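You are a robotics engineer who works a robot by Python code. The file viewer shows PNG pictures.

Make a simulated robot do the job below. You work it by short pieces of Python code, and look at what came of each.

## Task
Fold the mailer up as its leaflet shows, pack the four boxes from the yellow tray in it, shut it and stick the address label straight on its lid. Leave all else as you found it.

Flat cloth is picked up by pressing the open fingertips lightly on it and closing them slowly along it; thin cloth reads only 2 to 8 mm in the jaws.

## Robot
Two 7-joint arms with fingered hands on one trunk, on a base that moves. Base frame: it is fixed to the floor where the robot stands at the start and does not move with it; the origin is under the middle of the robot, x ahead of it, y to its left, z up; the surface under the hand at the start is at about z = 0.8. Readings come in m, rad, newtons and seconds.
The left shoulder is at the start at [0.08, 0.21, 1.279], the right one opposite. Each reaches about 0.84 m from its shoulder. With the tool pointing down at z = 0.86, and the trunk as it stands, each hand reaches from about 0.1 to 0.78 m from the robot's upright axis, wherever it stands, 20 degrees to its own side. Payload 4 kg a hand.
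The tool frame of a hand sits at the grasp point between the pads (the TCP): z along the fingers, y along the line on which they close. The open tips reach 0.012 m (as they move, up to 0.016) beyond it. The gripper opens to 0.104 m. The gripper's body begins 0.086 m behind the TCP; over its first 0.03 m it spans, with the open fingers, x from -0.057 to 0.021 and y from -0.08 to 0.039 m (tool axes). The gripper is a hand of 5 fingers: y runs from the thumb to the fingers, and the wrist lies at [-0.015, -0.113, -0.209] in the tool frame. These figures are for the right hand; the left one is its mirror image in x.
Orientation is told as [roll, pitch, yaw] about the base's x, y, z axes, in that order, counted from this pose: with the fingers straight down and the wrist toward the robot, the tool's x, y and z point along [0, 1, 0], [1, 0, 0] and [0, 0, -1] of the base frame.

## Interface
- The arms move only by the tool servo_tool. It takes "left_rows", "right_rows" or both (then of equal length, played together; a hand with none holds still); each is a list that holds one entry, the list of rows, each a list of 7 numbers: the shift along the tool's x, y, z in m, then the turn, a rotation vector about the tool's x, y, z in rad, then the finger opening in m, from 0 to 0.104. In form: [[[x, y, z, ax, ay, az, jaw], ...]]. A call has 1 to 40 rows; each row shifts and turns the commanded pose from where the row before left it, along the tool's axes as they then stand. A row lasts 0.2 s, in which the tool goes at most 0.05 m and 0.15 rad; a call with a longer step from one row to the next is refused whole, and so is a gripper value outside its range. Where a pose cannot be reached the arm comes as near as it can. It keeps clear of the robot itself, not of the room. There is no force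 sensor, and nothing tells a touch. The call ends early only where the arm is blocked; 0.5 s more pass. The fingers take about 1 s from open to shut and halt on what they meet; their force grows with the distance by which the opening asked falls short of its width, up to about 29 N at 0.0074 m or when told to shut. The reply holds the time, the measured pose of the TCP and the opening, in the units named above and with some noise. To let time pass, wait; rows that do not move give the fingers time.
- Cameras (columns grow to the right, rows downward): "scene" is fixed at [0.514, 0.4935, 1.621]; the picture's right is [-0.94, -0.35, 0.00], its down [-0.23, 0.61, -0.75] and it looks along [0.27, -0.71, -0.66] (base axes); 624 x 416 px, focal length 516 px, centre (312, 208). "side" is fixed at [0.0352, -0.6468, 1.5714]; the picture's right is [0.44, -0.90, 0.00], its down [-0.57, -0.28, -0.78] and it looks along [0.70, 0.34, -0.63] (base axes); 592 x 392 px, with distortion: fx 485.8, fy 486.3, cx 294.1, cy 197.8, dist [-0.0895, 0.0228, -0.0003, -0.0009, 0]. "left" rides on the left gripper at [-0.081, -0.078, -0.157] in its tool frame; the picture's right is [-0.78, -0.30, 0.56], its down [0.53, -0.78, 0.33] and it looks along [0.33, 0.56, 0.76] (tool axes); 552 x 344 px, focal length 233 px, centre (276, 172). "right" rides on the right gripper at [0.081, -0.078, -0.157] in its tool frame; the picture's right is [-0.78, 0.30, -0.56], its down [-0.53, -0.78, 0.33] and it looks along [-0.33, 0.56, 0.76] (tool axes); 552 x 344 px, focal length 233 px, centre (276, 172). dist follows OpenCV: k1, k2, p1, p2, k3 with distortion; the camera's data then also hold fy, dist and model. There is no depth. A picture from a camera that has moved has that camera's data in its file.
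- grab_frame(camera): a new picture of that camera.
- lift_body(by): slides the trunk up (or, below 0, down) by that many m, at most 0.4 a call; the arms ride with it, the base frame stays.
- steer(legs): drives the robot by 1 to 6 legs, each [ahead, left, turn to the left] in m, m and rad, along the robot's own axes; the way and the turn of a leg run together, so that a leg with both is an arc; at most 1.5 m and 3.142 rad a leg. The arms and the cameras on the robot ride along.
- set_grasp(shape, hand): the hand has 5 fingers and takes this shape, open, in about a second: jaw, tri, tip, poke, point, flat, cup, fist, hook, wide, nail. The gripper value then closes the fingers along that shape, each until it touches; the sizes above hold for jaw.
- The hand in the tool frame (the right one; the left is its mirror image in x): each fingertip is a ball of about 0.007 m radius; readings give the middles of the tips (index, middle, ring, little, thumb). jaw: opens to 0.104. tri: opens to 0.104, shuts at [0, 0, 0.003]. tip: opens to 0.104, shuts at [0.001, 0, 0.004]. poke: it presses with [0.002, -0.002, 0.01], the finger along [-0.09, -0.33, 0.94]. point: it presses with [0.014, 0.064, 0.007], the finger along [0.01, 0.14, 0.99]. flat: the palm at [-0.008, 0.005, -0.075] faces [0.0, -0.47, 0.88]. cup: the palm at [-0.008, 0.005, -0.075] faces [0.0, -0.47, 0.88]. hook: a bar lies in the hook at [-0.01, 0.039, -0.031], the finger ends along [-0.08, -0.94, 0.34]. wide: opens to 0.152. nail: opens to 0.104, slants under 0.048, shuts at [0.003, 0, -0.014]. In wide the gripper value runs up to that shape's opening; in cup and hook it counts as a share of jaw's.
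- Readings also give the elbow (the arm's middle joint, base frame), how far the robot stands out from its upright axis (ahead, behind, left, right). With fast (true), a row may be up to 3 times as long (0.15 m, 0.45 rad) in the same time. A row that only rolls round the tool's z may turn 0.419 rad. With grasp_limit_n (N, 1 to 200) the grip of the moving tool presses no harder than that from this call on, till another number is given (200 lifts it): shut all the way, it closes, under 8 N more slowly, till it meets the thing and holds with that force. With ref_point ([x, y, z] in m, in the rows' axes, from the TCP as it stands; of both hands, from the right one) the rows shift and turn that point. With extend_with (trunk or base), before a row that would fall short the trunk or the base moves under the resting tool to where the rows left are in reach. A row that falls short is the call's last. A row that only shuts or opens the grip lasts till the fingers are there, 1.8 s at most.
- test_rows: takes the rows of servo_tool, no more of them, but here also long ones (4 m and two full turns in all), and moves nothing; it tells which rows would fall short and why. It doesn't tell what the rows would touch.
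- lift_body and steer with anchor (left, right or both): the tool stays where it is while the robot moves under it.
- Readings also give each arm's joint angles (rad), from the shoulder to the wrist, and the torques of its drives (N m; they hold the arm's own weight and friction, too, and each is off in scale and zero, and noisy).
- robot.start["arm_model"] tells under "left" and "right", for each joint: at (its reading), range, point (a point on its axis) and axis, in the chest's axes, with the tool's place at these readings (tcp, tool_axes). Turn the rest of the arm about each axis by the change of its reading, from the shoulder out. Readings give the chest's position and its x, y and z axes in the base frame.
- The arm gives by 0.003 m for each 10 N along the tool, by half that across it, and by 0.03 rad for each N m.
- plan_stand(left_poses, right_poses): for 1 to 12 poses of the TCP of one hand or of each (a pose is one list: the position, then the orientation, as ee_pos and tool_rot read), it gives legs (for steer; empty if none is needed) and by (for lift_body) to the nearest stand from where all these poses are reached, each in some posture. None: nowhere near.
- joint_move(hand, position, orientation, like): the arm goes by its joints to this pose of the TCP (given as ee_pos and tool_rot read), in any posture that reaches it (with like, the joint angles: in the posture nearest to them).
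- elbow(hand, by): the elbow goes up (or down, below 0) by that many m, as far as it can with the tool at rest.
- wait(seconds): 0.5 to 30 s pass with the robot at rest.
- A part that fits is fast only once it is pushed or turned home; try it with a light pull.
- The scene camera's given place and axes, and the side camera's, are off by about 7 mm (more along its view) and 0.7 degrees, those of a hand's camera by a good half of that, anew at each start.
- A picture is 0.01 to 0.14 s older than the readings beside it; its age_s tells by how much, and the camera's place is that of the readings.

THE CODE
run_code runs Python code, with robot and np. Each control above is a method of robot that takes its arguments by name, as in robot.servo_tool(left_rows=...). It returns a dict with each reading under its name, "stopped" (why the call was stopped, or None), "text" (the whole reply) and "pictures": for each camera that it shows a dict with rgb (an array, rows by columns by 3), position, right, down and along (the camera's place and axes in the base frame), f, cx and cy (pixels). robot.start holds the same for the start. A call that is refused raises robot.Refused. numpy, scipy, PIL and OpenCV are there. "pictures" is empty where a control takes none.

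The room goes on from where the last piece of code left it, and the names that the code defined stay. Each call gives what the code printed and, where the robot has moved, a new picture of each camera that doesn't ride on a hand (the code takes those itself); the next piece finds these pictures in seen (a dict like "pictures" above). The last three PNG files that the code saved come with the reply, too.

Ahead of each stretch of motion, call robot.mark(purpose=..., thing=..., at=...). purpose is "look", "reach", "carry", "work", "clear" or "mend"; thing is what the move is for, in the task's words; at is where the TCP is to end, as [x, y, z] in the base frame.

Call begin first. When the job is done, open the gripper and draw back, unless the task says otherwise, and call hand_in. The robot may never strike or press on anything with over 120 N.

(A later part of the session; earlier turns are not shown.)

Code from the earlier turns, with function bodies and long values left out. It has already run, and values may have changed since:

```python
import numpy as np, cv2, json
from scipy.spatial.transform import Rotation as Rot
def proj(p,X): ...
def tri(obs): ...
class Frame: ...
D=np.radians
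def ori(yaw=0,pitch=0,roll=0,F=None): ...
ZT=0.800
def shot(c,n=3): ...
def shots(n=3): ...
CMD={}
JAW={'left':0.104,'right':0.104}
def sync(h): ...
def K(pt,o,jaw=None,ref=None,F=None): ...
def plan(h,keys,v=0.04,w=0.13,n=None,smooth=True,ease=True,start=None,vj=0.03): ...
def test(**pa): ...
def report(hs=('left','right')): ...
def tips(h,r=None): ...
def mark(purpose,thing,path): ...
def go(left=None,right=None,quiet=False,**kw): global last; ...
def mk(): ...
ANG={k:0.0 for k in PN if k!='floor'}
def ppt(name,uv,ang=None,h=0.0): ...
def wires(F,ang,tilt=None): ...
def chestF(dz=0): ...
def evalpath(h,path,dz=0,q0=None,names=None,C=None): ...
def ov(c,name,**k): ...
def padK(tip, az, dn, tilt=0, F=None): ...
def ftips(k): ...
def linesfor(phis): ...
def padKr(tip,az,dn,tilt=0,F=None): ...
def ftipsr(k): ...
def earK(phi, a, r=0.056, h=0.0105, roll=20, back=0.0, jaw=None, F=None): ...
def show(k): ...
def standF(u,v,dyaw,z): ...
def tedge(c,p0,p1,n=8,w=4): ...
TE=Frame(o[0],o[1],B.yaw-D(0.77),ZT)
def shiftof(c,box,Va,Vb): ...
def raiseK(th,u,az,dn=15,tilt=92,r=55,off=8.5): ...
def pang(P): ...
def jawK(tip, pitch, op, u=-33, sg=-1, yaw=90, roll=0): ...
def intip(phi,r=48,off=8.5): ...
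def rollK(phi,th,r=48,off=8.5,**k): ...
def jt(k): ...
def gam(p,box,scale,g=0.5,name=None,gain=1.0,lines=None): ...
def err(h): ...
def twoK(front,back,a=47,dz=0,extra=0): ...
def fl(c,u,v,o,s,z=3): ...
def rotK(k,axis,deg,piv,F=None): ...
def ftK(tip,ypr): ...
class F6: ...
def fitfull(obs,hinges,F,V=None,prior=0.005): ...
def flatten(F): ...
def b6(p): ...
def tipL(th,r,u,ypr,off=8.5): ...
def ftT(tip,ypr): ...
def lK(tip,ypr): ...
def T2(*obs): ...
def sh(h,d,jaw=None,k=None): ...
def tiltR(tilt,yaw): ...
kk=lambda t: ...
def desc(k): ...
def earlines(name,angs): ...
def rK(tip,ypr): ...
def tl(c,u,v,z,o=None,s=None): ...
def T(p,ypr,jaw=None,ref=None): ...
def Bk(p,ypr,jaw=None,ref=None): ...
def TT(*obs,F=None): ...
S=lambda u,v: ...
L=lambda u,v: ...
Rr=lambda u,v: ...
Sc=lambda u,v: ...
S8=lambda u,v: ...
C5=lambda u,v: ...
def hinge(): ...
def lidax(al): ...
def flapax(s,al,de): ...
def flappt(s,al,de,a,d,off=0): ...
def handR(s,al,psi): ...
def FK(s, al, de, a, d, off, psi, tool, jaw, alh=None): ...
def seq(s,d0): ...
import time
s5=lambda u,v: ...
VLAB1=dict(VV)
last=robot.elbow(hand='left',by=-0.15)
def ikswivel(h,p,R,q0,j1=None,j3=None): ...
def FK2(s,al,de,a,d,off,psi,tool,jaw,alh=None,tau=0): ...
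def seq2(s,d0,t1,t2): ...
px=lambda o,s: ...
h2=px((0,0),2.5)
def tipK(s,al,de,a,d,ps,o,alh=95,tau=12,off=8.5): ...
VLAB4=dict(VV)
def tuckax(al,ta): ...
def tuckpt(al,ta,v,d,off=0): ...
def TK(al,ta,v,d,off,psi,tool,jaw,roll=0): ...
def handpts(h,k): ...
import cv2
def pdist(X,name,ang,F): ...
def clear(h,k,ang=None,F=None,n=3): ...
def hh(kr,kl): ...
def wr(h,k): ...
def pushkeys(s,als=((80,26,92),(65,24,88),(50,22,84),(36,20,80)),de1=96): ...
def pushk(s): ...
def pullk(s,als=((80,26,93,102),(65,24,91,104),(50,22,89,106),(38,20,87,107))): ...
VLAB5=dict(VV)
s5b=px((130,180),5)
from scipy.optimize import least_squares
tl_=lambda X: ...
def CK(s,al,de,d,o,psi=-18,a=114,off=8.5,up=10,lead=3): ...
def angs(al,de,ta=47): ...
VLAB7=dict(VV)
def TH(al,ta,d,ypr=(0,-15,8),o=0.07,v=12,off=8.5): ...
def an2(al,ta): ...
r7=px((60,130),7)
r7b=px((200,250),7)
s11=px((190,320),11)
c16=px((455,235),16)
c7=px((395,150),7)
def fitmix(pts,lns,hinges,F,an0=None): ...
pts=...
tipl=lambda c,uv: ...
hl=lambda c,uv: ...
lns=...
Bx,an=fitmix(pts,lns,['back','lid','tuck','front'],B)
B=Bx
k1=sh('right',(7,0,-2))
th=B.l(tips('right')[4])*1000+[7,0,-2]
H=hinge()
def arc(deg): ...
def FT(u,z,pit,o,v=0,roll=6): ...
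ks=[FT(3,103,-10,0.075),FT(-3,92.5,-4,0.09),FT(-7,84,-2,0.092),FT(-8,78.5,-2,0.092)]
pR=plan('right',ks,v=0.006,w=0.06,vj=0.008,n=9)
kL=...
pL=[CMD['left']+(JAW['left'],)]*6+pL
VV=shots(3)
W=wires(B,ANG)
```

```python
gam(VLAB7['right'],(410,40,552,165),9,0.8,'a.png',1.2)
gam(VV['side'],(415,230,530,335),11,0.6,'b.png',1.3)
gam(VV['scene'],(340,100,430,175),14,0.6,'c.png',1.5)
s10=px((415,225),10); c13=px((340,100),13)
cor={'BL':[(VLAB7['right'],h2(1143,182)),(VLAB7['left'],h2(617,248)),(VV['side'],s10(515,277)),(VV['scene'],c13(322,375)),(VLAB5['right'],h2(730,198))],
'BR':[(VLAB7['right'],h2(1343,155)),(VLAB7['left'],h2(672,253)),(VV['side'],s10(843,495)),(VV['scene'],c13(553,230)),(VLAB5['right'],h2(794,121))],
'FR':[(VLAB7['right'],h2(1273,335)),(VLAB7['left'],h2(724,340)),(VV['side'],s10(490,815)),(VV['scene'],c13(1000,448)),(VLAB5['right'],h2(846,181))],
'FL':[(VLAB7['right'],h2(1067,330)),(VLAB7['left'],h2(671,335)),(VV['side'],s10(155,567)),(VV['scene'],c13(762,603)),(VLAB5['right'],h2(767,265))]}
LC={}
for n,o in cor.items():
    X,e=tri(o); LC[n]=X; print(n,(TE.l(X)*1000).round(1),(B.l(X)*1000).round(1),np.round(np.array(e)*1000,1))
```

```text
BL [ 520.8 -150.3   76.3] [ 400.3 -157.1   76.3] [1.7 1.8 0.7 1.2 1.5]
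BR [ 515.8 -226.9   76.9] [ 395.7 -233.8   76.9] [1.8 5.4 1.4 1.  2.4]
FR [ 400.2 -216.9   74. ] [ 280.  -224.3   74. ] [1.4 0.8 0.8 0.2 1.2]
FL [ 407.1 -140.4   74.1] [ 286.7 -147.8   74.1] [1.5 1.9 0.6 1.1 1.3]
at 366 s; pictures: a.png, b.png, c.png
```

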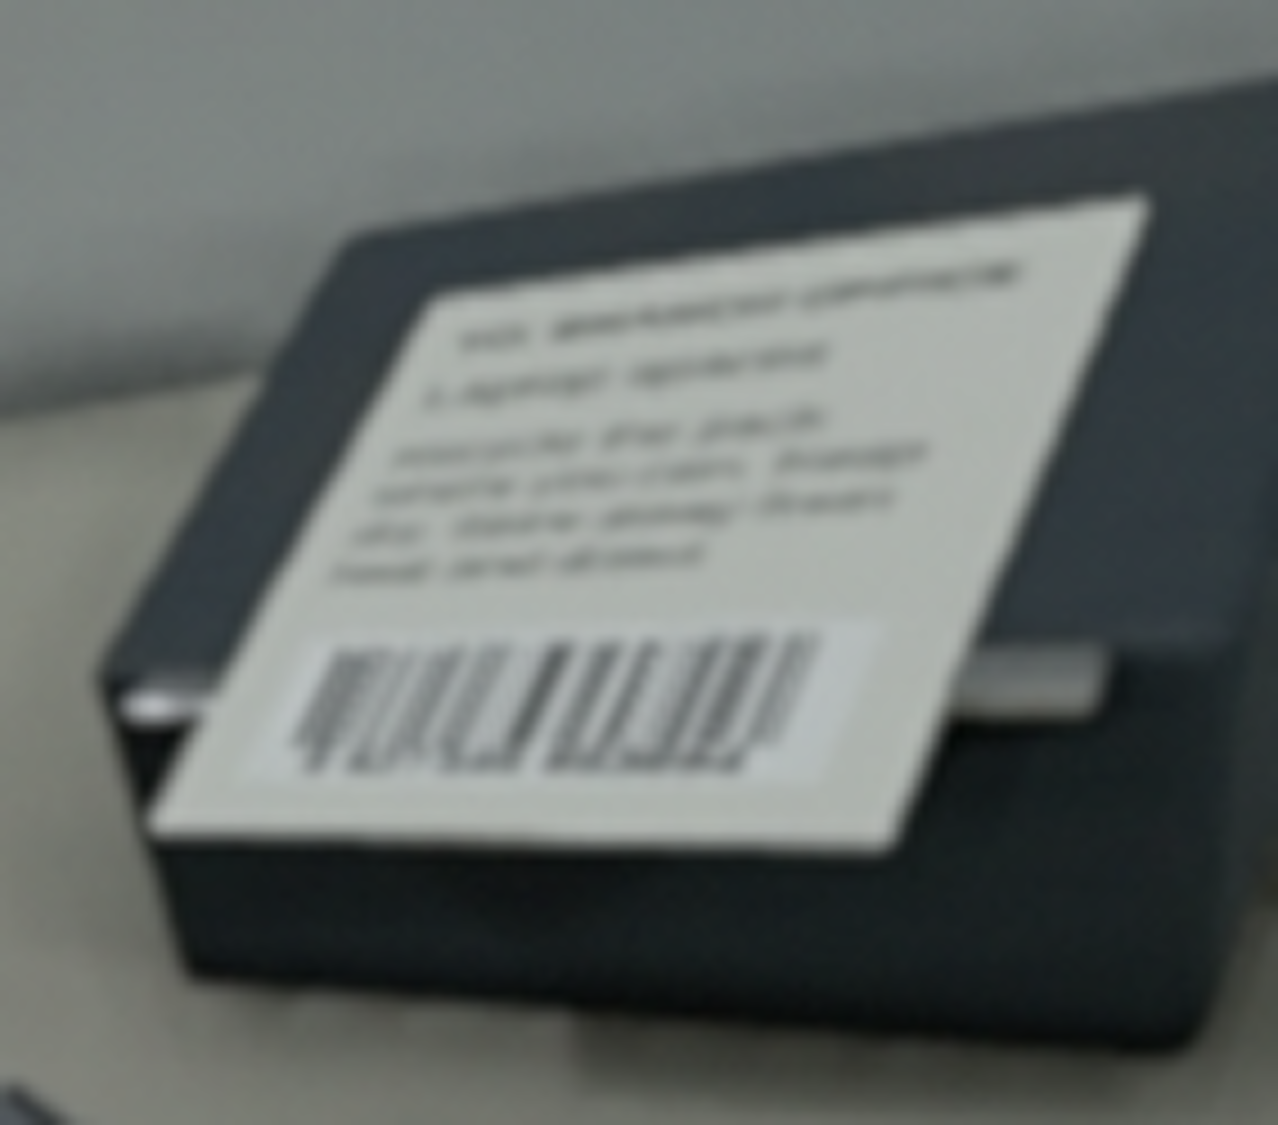

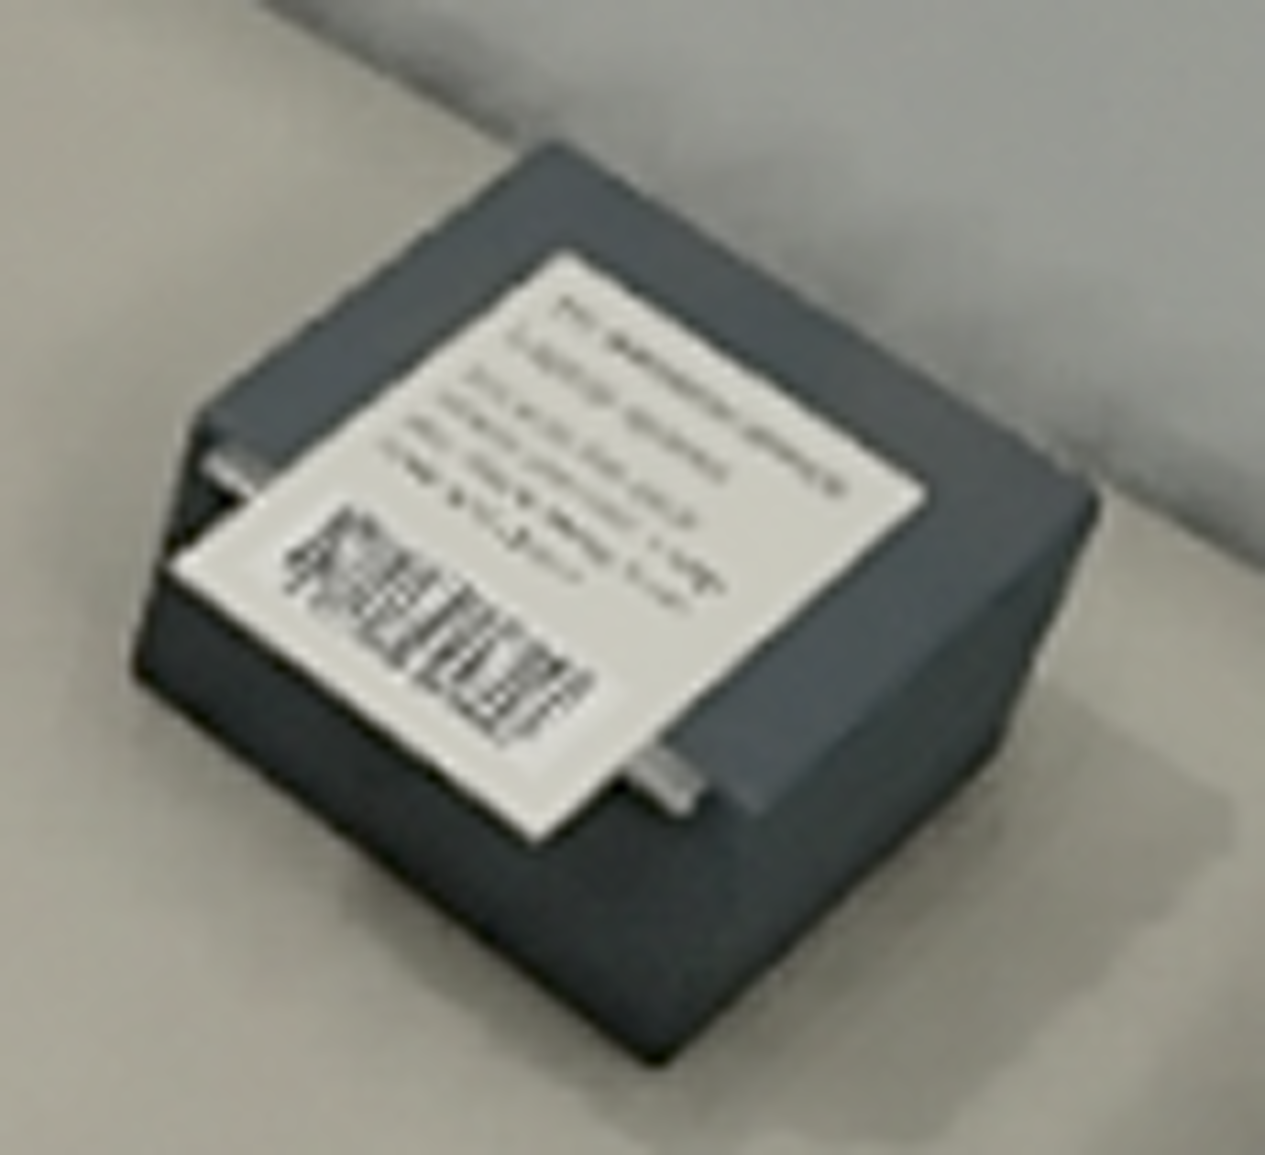

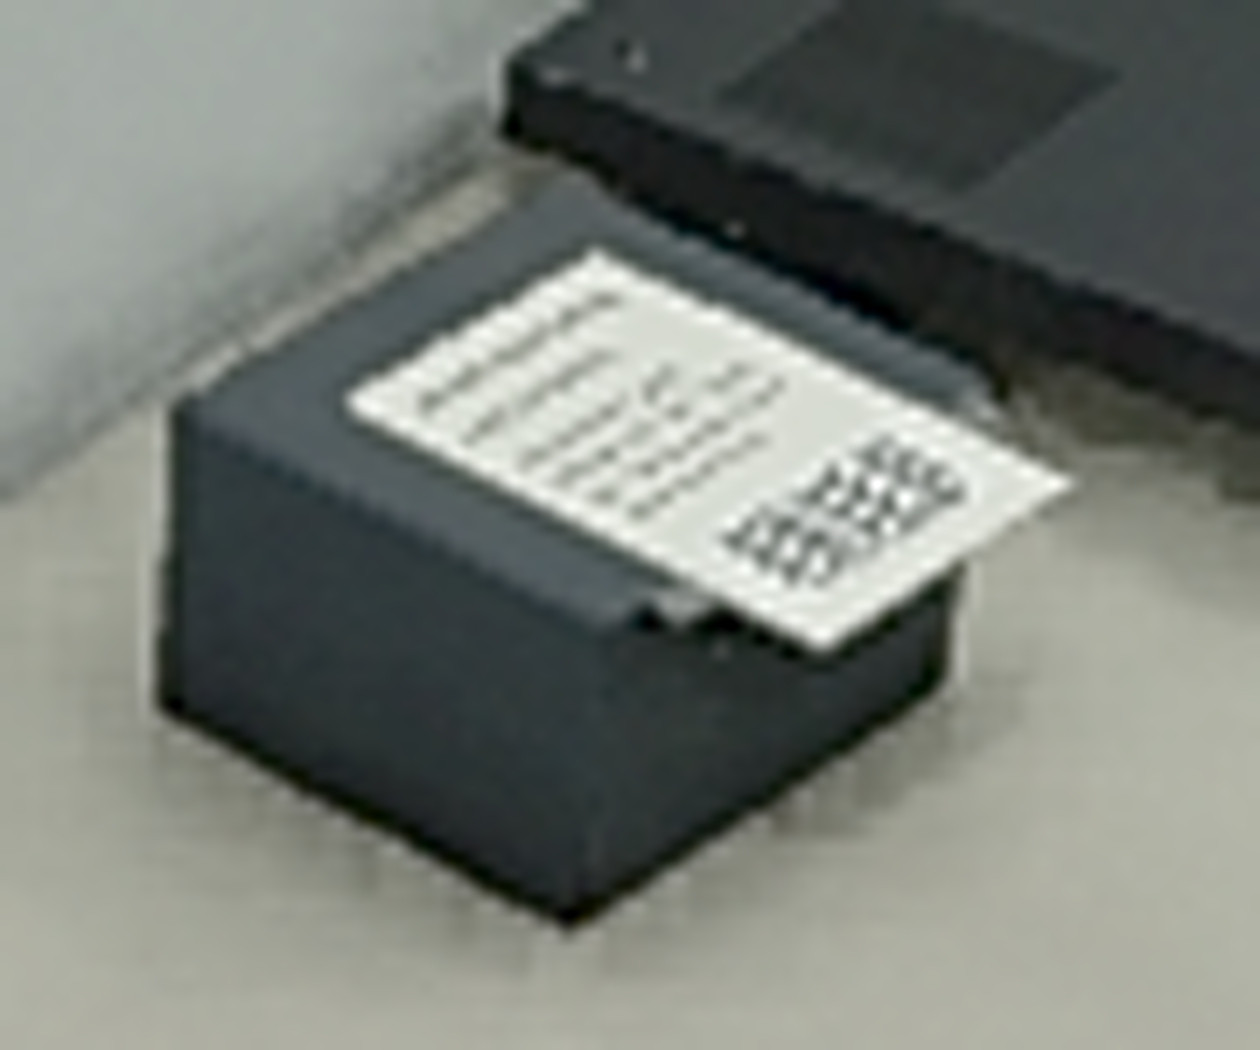

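```python
gam(VLAB1['left'],(0,0,200,110),7,1.0,'a.png',1.0)
gam(VLAB4['left'],(50,0,210,110),8,1.0,'b.png',1.0)
V8=shot('scene',8); gam(V8,(185,235,275,325),13,0.8,'c.png',1.8)
```

```text
at 366 s; pictures: a.png, b.png, c.png
```

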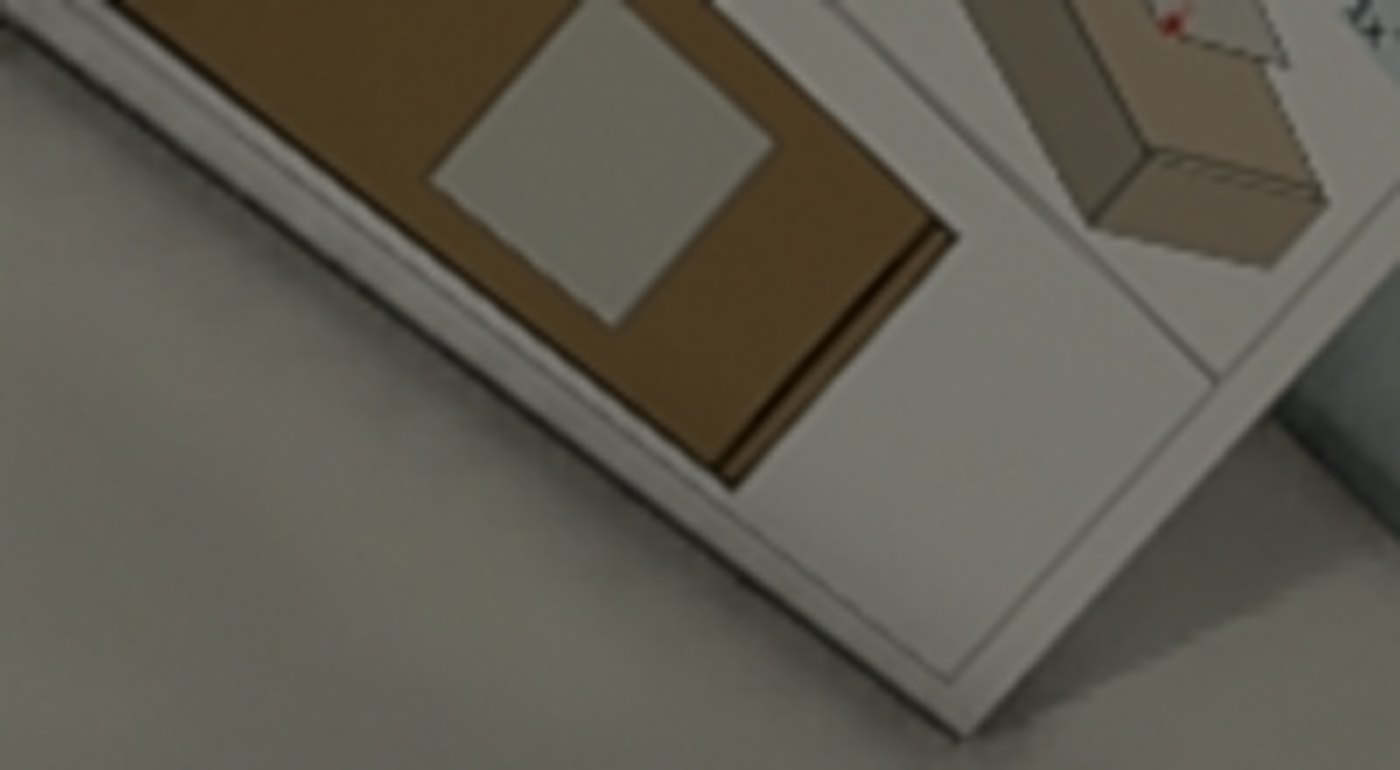

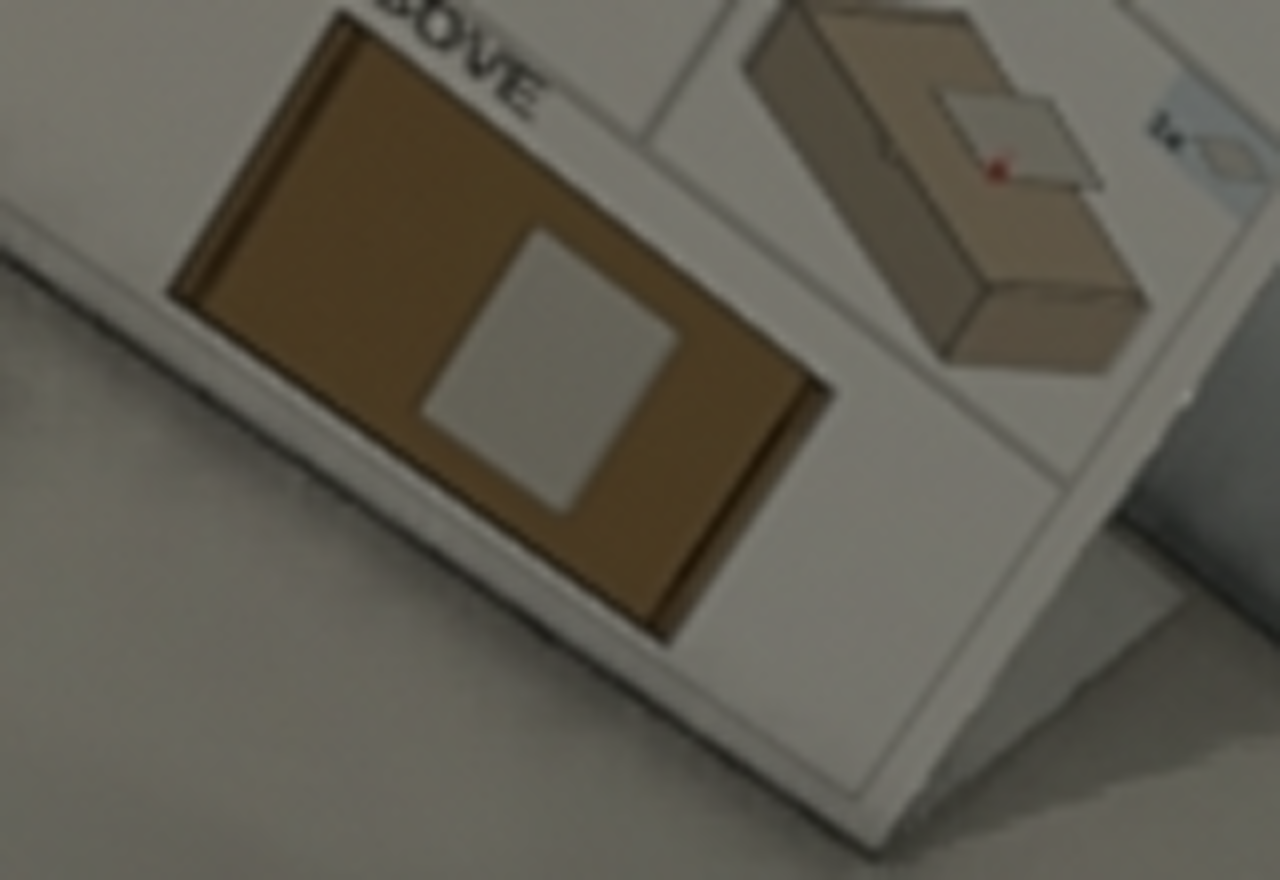

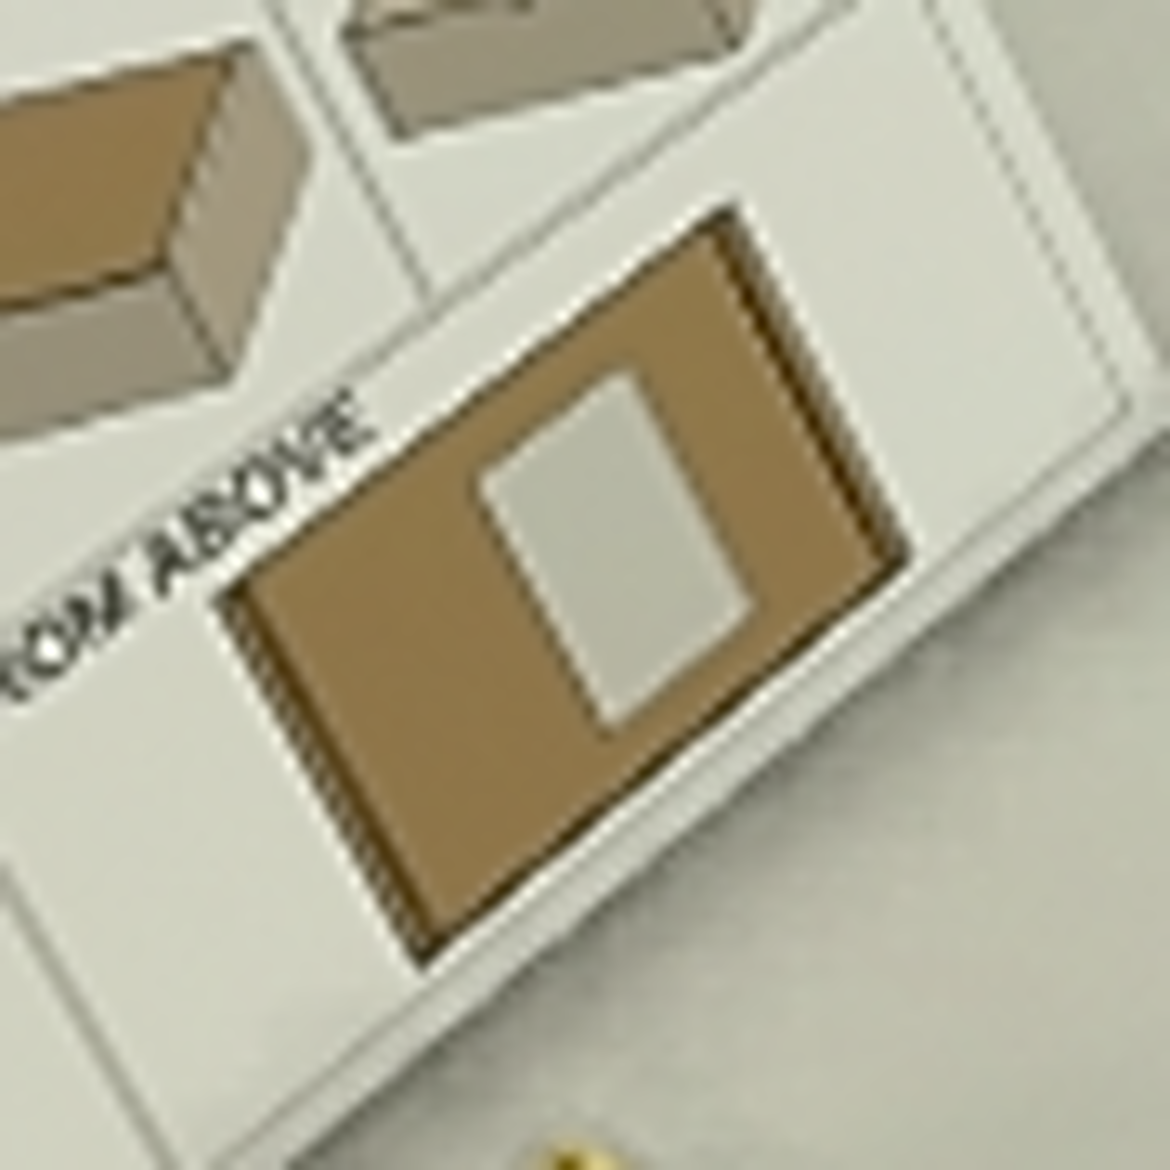

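```python
box=np.array([[83,127.2],[83,-127.2],[-83,-127.2],[-83,127.2]],np.float32)
for bx,lb in (([(340,8),(834,392),(667,644),(166,292)],[(538,224),(683,336),(564,519),(418,412)]),([(214,598),(731,202),(912,555),(422,971)],[(473,482),(623,366),(756,604),(610,736)])):
    Hm=cv2.getPerspectiveTransform(np.array(bx,np.float32),box); q=cv2.perspectiveTransform(np.array([lb],np.float32),Hm)[0]; print(q.round(1).tolist(),q.mean(0).round(1))
Cc=np.mean(list(LC.values()),0); ax=(LC['BL']+LC['BR']-LC['FL']-LC['FR'])/2; ay=(LC['BL']+LC['FL']-LC['BR']-LC['FR'])/2
print(np.linalg.norm(ax),np.linalg.norm(ay),np.degrees(np.arctan2(ax[1],ax[0])-B.yaw),np.degrees(np.arctan2(-ay[0],ay[1])-B.yaw))
b11=px((415,230),11); c14=px((340,100),14); a9=px((410,40),9)
LF=Frame(Cc[0],Cc[1],np.arctan2(ax[1],ax[0]),ZT)
for n,o in {'barL':[(VV['side'],b11(203,465)),(VV['scene'],c14(675,625)),(VLAB7['right'],a9(124,715))],'barR':[(VV['side'],b11(688,812)),(VLAB7['right'],a9(1103,712))],'topFL':[(VV['side'],b11(197,415)),(VV['scene'],c14(605,630)),(VLAB7['right'],a9(100,675))],'botFL':[(VV['side'],b11(130,672)),(VV['scene'],c14(570,932)),(VLAB7['right'],a9(188,980))],'botFR':[(VV['side'],b11(658,1070)),(VV['scene'],c14(950,685)),(VLAB7['right'],a9(1195,1052))],'topBL':[(VV['side'],b11(552,137)),(VV['scene'],c14(170,408)),(VLAB7['right'],a9(347,238))]}.items():
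    X,e=tri(o); print(n,(LF.l(X)*1000).round(1),np.round(np.array(e)*1000,1))
```

```text
[[57.79999923706055, 17.600000381469727], [57.29999923706055, -58.400001525878906], [-59.599998474121094, -58.400001525878906], [-58.29999923706055, 17.799999237060547]] [ -0.7 -20.3]
[[56.900001525878906, 20.299999237060547], [56.599998474121094, -55.0], [-55.70000076293945, -58.0], [-59.0, 20.100000381469727]] [ -0.3 -18.1]
0.11507914480879955 0.07679360089381383 -4.697800922333979 -4.209180210060778
barL [-31.8  50.3  72.6] [0.4 0.3 0.6]
barR [-34.2 -51.4  74. ] [1.3 1.3]
topFL [-21.8  58.4  71.1] [1.1 0.8 1.4]
botFL [-21.5  58.3   1.2] [1.1 0.2 1.1]
botFR [-23.  -59.1   2. ] [1.2 0.7 1.3]
topBL [85.  58.4 71.5] [1.3 0.8 1.5]
at 366 s; pictures: none, as the robot has not moved
```

```python
pR=plan('right',[sh('right',(0,0,16)),Bk((-35,-45,135),(5,-14,5),0.075),Bk((10,-130,165),(12,-28,3),0.06)],v=0.035)
print([clear('right',k,an2(0,88))[0] for k in pR])
mark('clear',"mailer's lid",pR)
go(right=pR)
time.sleep(1.0); VV=shots(3); W=wires(B,ANG)
gam(VV['side'],(150,240,380,392),6,0.7,'a.png',1.3,lines=W)
gam(VV['left'],(270,30,470,250),6,0.65,'b.png',1.4)
gam(VV['left'],(270,30,470,250),6,0.65,'c.png',1.4,lines=W)
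```

```text
[(12, 'lid', 'mid'), (28, 'front', 'th'), (34, 'front', 'th'), (43, 'lid', 'th'), (51, 'lid', 'th'), (57, 'outR', 'th'), (59, 'outR', 'th')]
t 367.8 chest z 1.277
left tcp [ 33.  182.  168.7] ypr [-75.4 -14.7   0. ] err [-2.  -3.  -1.3] [ 0.3  0.1 -0.4] gap 0.0001 q [ 0.94  1.5  -1.97  1.29 -0.5   0.85  1.59] tau [0.13, 8.06, 4.77, 1.18, 0.74, -0.13, 0.01]
right tcp [  10.  -130.6  165.4] ypr [ 12.  -28.    3.3] err [-0.  -0.6  0.4] [0.2 0.  0.1] gap 0.0555 q [ 1.16  1.05 -2.08  2.   -0.26 -0.79  1.44] tau [-0.27, 7.26, 4.47, 3.85, -1.02, 0.32, 0.06]
at 368 s; pictures: scene, side, a.png, b.png, c.png
```

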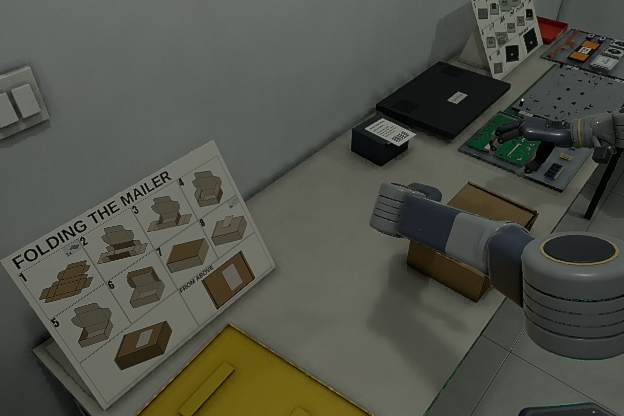

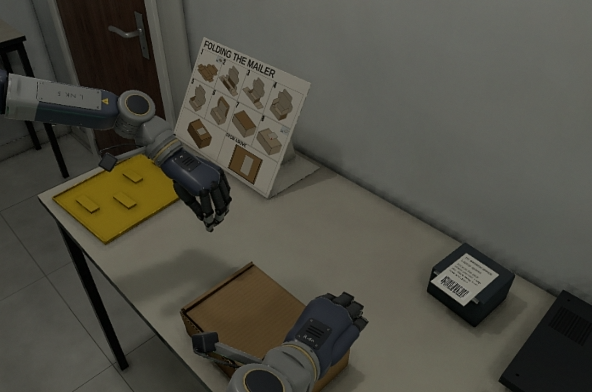

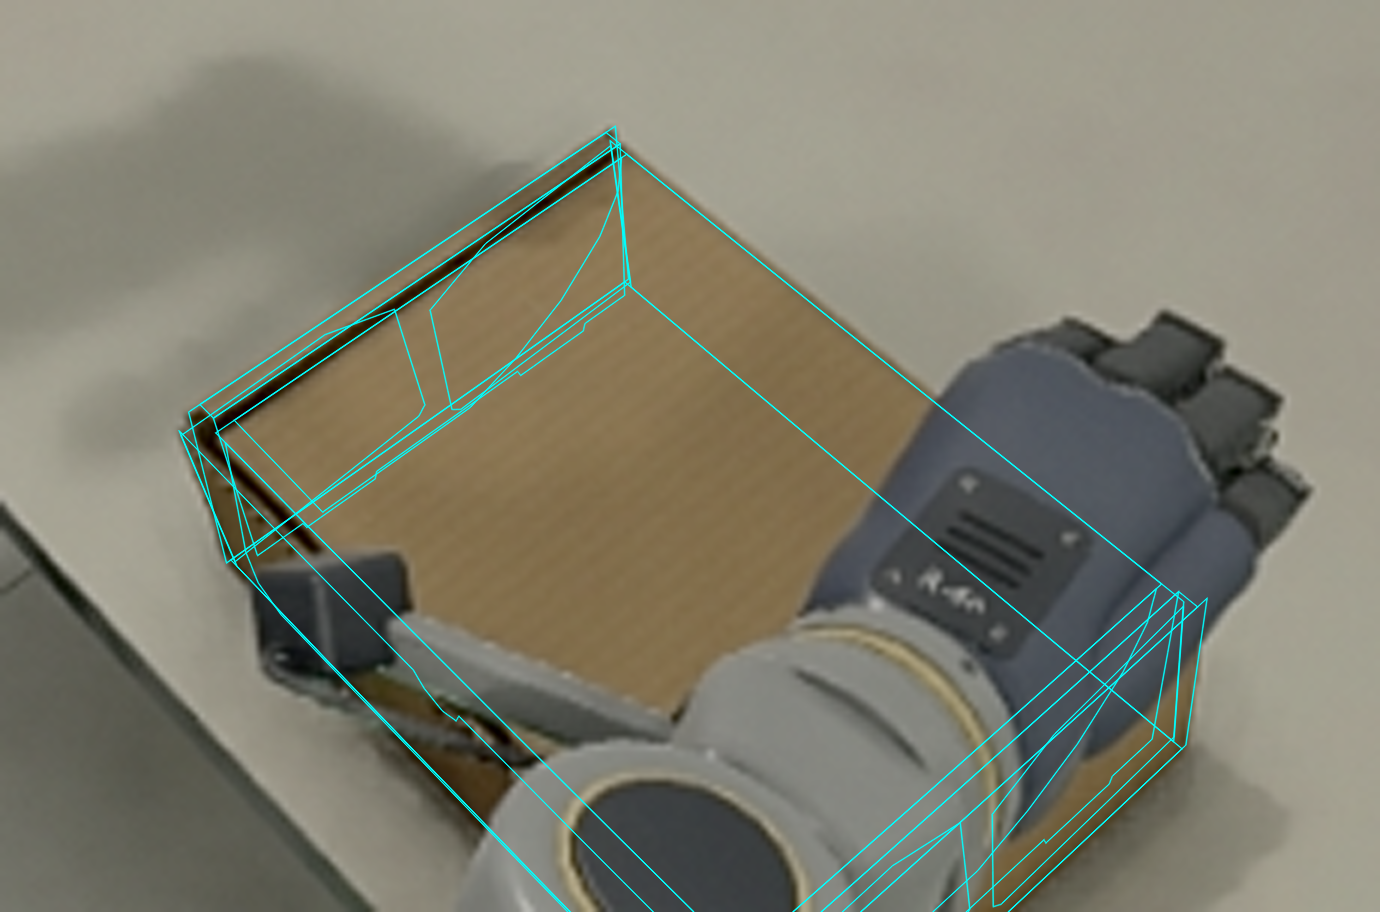

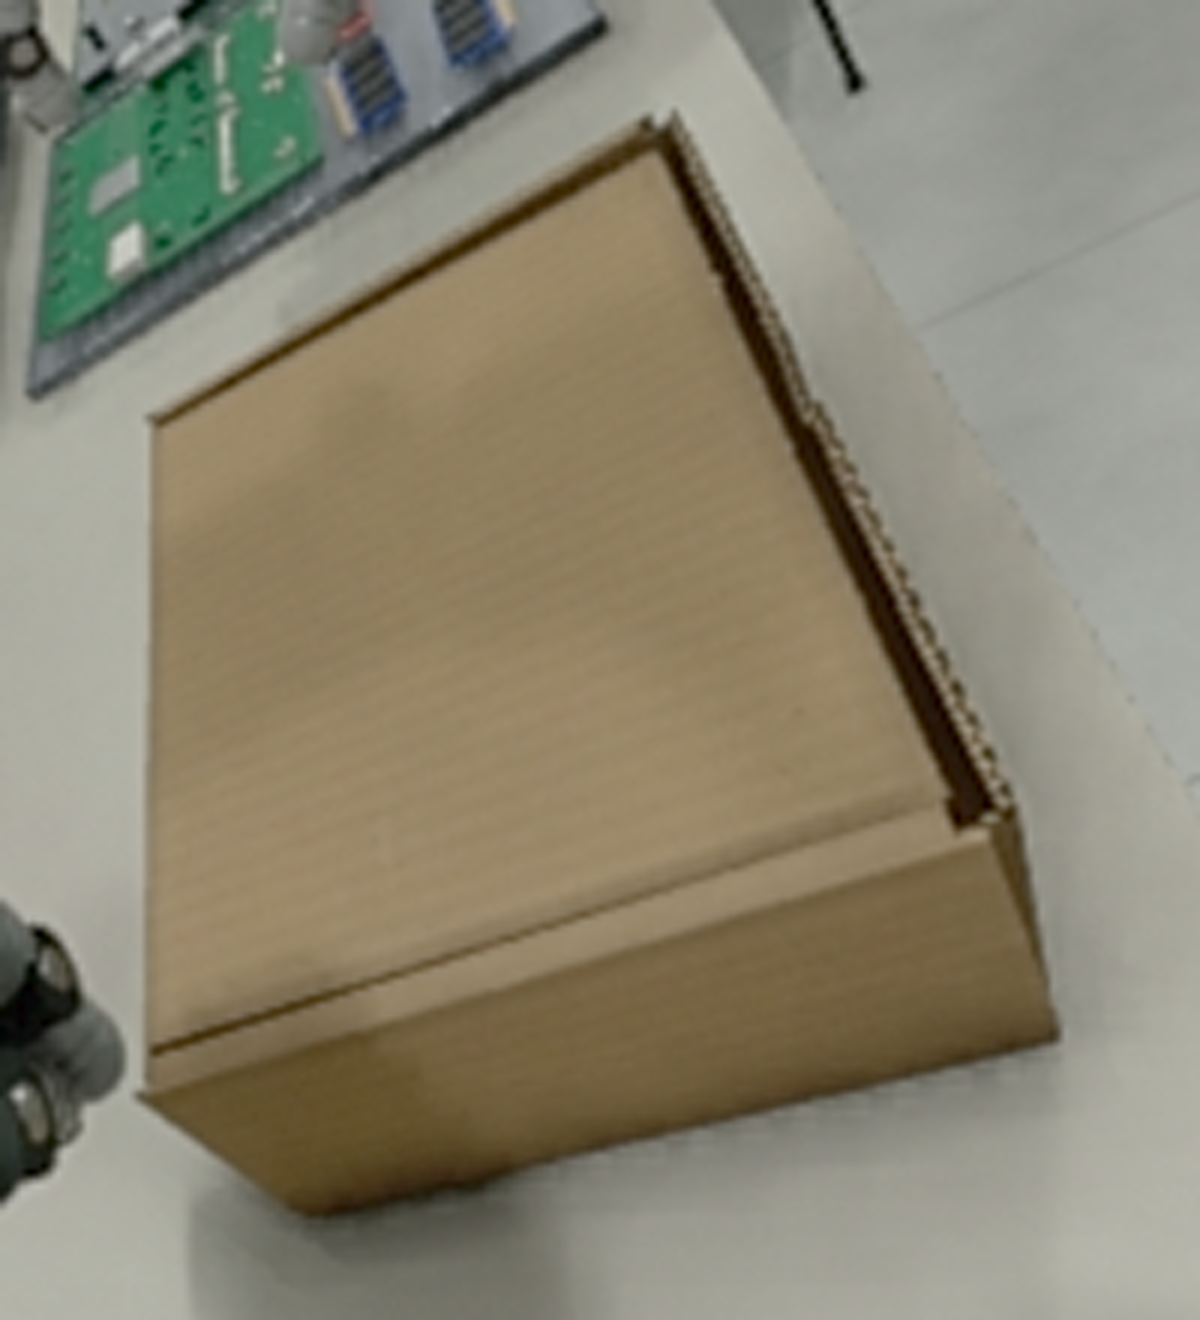

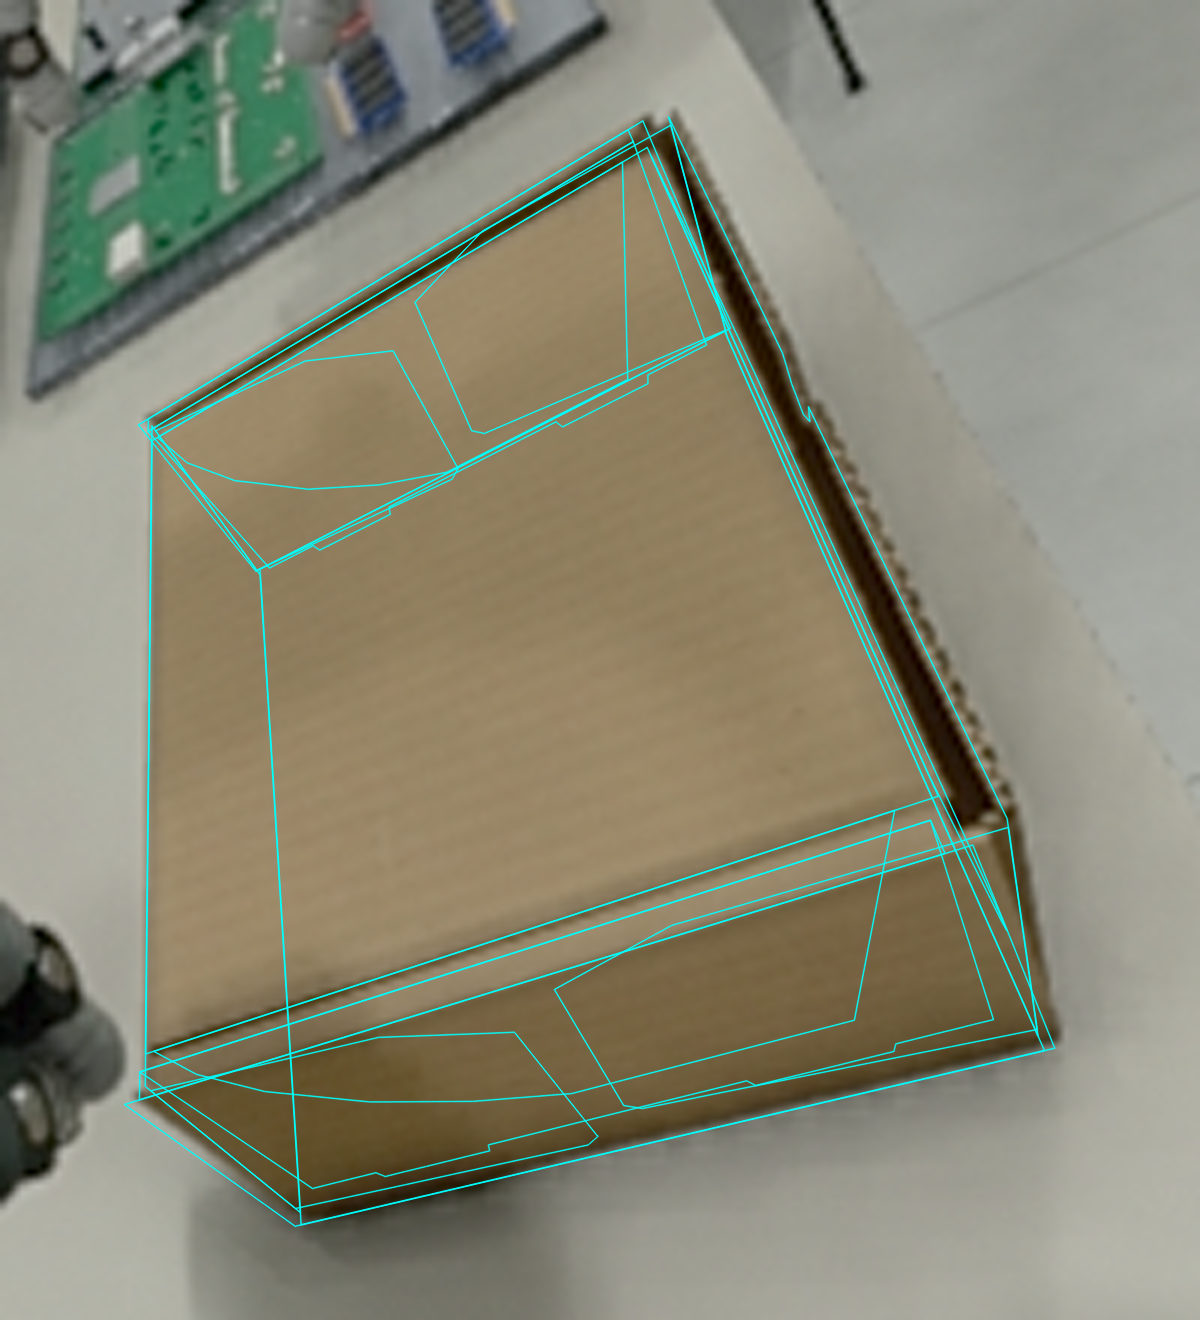

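```python
VBOX=dict(VV)
def pickK(dx,dz,o,gam_=25,pit=-62,dy=4):
    return K(np.array([-46+dx,dy,75+dz])/1000,(gam_,pit,0),jaw=o,ref=np.array([0,0,3.5])/1000,F=LF)
def placeK(theta,gam_=25,h=0.0):
    # label normal = tool y; far edge on the lid
    Rl=Rot.from_euler('y',theta,degrees=True).as_matrix(); Rh=Rl@ori(gam_,-90,0)
    far=np.array([56,-19.5,77.5+h]); p=far+Rl@np.array([-103.5,4,0])
    return K(p/1000,Rh,jaw=0.0,ref=np.array([0,0,3.5])/1000)
for g in (25,40):
    ks=[pickK(-30,3,0.035,g),pickK(0,0,0.03,g),pickK(-25,45,0.0,g),placeK(22,g,40),placeK(22,g)]
    print(g,[wr('right',k) for k in ks]); print([clear('right',k,an2(0,88))[0] for k in ks])
    for du,dz in ((0,0),(0,-0.08),(0.05,0)):
        print('stand',du,dz); cf=chestF(dz); C=Frame(cf.o[0]+du*np.cos(cf.yaw),cf.o[1]+du*np.sin(cf.yaw),cf.yaw,cf.o[2])
        evalpath('right',ks,q0=np.array(last['right_joint angles']),C=C)
    test(right=plan('right',ks,v=0.04,w=0.14))
print([(k,last[k]) for k in last if 'stands' in k or 'trunk' in k])
```

```text
25 [[45.0, -278.0, 78.0], [75.0, -281.0, 75.0], [50.0, -279.0, 120.0], [-255.0, -119.0, 121.0], [-255.0, -119.0, 81.0]]
[(17, 'outR', 'cam'), (22, 'outR', 'cam'), (40, 'outR', 'cam'), (62, 'front', 'thb'), (22, 'front', 'thb')]
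stand 0 0
0     err 0.056 0.11 marg 0.00 j4 [ 0.14  0.88 -0.27  0.03 -0.31  1.03  0.43] elb [ 0.29 -0.24 -0.2 ] wr [ 0.54 -0.27 -0.37] wr_h 0.106
1     err 0.191 0.40 marg 0.00 j4 [ 0.09  1.03 -0.25  0.03 -0.29  1.16  0.39] elb [ 0.32 -0.24 -0.17] wr [ 0.59 -0.25 -0.3 ] wr_h 0.179
2     err 0.000 0.00 marg 0.34 j4 [ 0.23  0.73 -0.35  0.37 -0.38  0.77  0.57] elb [ 0.26 -0.26 -0.24] wr [ 0.53 -0.28 -0.36] wr_h 0.120
3     err 0.000 0.00 marg 0.75 j2 [ 0.29 -0.4  -0.49  1.56 -0.38  0.66  0.35] elb [-0.05 -0.18 -0.27] wr [ 0.23 -0.12 -0.36] wr_h 0.121
4     err 0.000 0.00 marg 0.81 j2 [ 0.27 -0.35 -0.48  1.4  -0.29  0.77  0.27] elb [-0.04 -0.19 -0.28] wr [ 0.23 -0.12 -0.4 ] wr_h 0.081
stand 0 -0.08
0     err 0.000 0.00 marg 0.62 j4 [ 0.29  0.64 -0.36  0.65 -0.54  0.61  0.74] elb [ 0.23 -0.26 -0.25] wr [ 0.53 -0.28 -0.32] wr_h 0.078
1     err 0.000 0.00 marg 0.34 j4 [ 0.21  0.8  -0.29  0.37 -0.48  0.71  0.65] elb [ 0.27 -0.26 -0.22] wr [ 0.56 -0.28 -0.32] wr_h 0.075
2     err 0.000 0.00 marg 0.77 j4 [ 0.35  0.65 -0.46  0.8  -0.6   0.49  0.88] elb [ 0.23 -0.27 -0.25] wr [ 0.53 -0.28 -0.28] wr_h 0.120
3     err 0.000 0.00 marg 0.66 j2 [ 0.42 -0.49 -0.59  1.85 -0.72  0.47  0.64] elb [-0.07 -0.15 -0.26] wr [ 0.23 -0.12 -0.28] wr_h 0.121
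4     err 0.000 0.00 marg 0.70 j2 [ 0.36 -0.46 -0.53  1.71 -0.54  0.56  0.48] elb [-0.06 -0.17 -0.26] wr [ 0.23 -0.12 -0.32] wr_h 0.081
stand 0.05 0
0     err 0.000 0.00 marg 0.49 j4 [ 0.35  0.55 -0.5   0.52 -0.29  0.79  0.51] elb [ 0.21 -0.27 -0.26] wr [ 0.48 -0.28 -0.4 ] wr_h 0.078
1     err 0.000 0.00 marg 0.17 j4 [ 0.22  0.73 -0.45  0.2  -0.21  0.92  0.46] elb [ 0.26 -0.26 -0.23] wr [ 0.51 -0.28 -0.4 ] wr_h 0.075
2     err 0.000 0.00 marg 0.71 j4 [ 0.44  0.52 -0.58  0.75 -0.36  0.64  0.61] elb [ 0.19 -0.28 -0.27] wr [ 0.48 -0.28 -0.36] wr_h 0.120
3     err 0.000 0.00 marg 0.56 j2 [ 0.35 -0.59 -0.45  1.63 -0.55  0.78  0.42] elb [-0.1  -0.15 -0.24] wr [ 0.18 -0.12 -0.36] wr_h 0.121
4     err 0.000 0.00 marg 0.65 j2 [ 0.23 -0.5  -0.41  1.46 -0.34  0.85  0.27] elb [-0.08 -0.18 -0.25] wr [ 0.18 -0.12 -0.4 ] wr_h 0.081
right 20 right hand would fall short: row 8 (row 8: joint 4 at its end (1 is at the shoulder); short by 0.031 m and 0.0 rad; another posture of the arm reaches the last pose; with extend_with the robot looks for a place from which the rows are in reach)
40 [[78.0, -332.0, 78.0], [107.0, -334.0, 75.0], [82.0, -332.0, 120.0], [-224.0, -164.0, 109.0], [-224.0, -164.0, 69.0]]
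[(68, 'outR', 'cam'), (72, 'outR', 'cam'), (80, 'outR', 'cam'), (50, 'front', 'wrist'), (19, 'front', 'thb')]
stand 0 0
0     err 0.204 0.46 marg 0.00 j4 [ 0.13  1.03 -0.59  0.03 -0.28  1.4   0.62] elb [ 0.32 -0.25 -0.17] wr [ 0.59 -0.27 -0.3 ] wr_h 0.178
1     err 0.288 0.69 marg 0.00 j4 [ 0.08  1.1  -0.58  0.03 -0.26  1.54  0.59] elb [ 0.34 -0.24 -0.15] wr [ 0.62 -0.25 -0.26] wr_h 0.216
2     err 0.090 0.20 marg 0.00 j4 [ 0.2   1.   -0.62  0.03 -0.31  1.21  0.72] elb [ 0.31 -0.27 -0.17] wr [ 0.58 -0.3  -0.31] wr_h 0.163
3     err 0.000 0.00 marg 0.80 j2 [ 0.58 -0.35 -0.52  1.49 -0.91  0.92  0.97] elb [-0.03 -0.15 -0.28] wr [ 0.26 -0.16 -0.37] wr_h 0.108
4     err 0.000 0.00 marg 0.87 j2 [ 0.48 -0.28 -0.47  1.32 -0.75  0.97  0.82] elb [-0.01 -0.17 -0.28] wr [ 0.26 -0.16 -0.41] wr_h 0.068
stand 0 -0.08
0     err 0.000 0.00 marg 0.20 j4 [ 0.34  0.9  -0.7   0.24 -0.38  0.99  0.85] elb [ 0.29 -0.3  -0.2 ] wr [ 0.56 -0.33 -0.32] wr_h 0.078
1     err 0.142 0.30 marg 0.00 j4 [ 0.15  1.12 -0.62  0.03 -0.31  1.21  0.76] elb [ 0.34 -0.26 -0.14] wr [ 0.62 -0.28 -0.25] wr_h 0.145
2     err 0.000 0.00 marg 0.44 j4 [ 0.43  0.88 -0.76  0.47 -0.44  0.84  0.98] elb [ 0.27 -0.31 -0.2 ] wr [ 0.56 -0.33 -0.28] wr_h 0.120
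3     err 0.000 0.00 marg 0.74 j2 [ 0.58 -0.41 -0.55  1.79 -1.12  0.77  1.23] elb [-0.04 -0.14 -0.27] wr [ 0.26 -0.16 -0.29] wr_h 0.108
4     err 0.000 0.00 marg 0.79 j2 [ 0.44 -0.36 -0.45  1.65 -0.92  0.8   1.05] elb [-0.04 -0.16 -0.27] wr [ 0.26 -0.16 -0.33] wr_h 0.068
stand 0.05 0
0     err 0.020 0.04 marg 0.00 j4 [ 0.27  0.84 -0.68  0.03 -0.28  1.2   0.67] elb [ 0.28 -0.28 -0.21] wr [ 0.52 -0.32 -0.39] wr_h 0.086
1     err 0.157 0.35 marg 0.00 j4 [ 0.16  0.97 -0.64  0.03 -0.25  1.35  0.64] elb [ 0.31 -0.26 -0.18] wr [ 0.57 -0.28 -0.33] wr_h 0.149
2     err 0.000 0.00 marg 0.39 j4 [ 0.46  0.74 -0.77  0.43 -0.39  0.97  0.81] elb [ 0.24 -0.31 -0.23] wr [ 0.51 -0.33 -0.36] wr_h 0.120
3     err 0.000 0.00 marg 0.65 j2 [ 0.47 -0.5  -0.37  1.58 -0.91  1.    0.93] elb [-0.07 -0.14 -0.25] wr [ 0.21 -0.16 -0.37] wr_h 0.108
4     err 0.000 0.00 marg 0.74 j2 [ 0.29 -0.42 -0.3   1.41 -0.71  1.02  0.76] elb [-0.06 -0.17 -0.27] wr [ 0.21 -0.16 -0.41] wr_h 0.068
right 21 right hand would fall short: row 7, 8, 9 (row 7: joint 4 at its end (1 is at the shoulder); short by 0.005 m and 0.0 rad; another posture of the arm reaches the last pose; with extend_with the robot looks for a place from which the rows are in reach)
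[('trunk travel left (down, up)', [-0.653, 0.187]), ('stands out', [0.583, 0.27, 0.528, 0.529])]
at 368 s; pictures: scene, side
```

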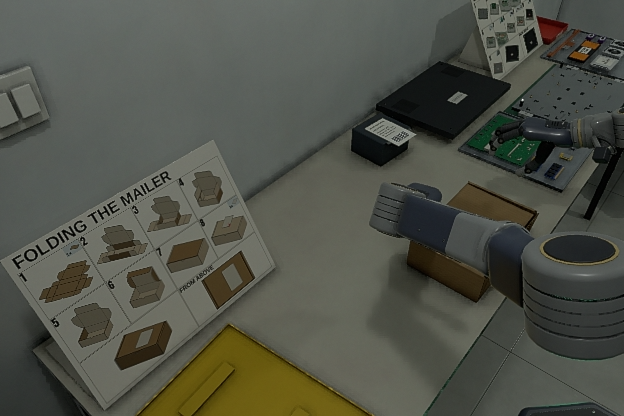

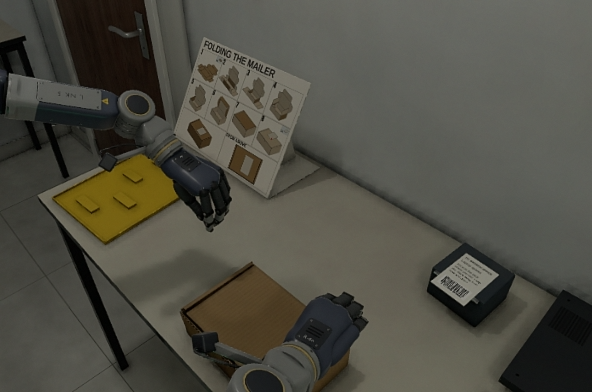

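```python
robot.mark(purpose='reach',thing='address label',at=[round(float(a),4) for a in pickK(-30,3,0.035,25,-60)[0]])
last=robot.lift_body(by=-0.10,anchor='both'); print(last['stopped']); sync('left'); sync('right'); report()
pR=plan('right',[Bk((130,-190,150),(18,-46,0),0.045),pickK(-65,22,0.035,25,-58),pickK(-28,2,0.032,25,-60)],v=0.04,w=0.13)
print([clear('right',k,an2(0,88))[0] for k in pR],[wr('right',k)[2] for k in pR])
rest=plan('right',[pickK(0,0,0.03,25,-60),pickK(-25,45,0.0,25,-60),Bk((120,-150,170),(24,-62,0)),placeK(22,25,50),placeK(22,25)],v=0.04,w=0.13,start=pR[-1])
test(right=pR+rest)
```

```text
None
left tcp [ 34.1 183.3 170. ] ypr [-75.4 -14.7   0. ] err [0. 0. 0.] [0. 0. 0.] gap 0.0001 q [ 0.98  1.73 -1.88  1.39 -0.42  0.93  1.73] tau [0.22, 7.45, 4.85, -0.78, 0.7, -0.29, -0.07]
right tcp [  10.4 -130.3  166.3] ypr [ 11.8 -28.    3.3] err [0. 0. 0.] [0. 0. 0.] gap 0.0603 q [ 1.08  1.33 -1.83  2.19  0.15 -0.94  1.37] tau [-0.46, 8.05, 4.62, 1.77, -1.12, 0.42, 0.06]
[(63, 'outR', 'th'), (69, 'outR', 'th'), (75, 'outR', 'th'), (79, 'outR', 'th'), (87, 'outR', 'cam'), (60, 'outR', 'cam'), (35, 'outR', 'cam'), (20, 'outR', 'cam'), (18, 'outR', 'cam')] [287.0, 268.0, 245.0, 219.0, 187.0, 153.0, 121.0, 95.0, 85.0]
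right 23 every row is in reach
at 370 s; pictures: scene, side
```

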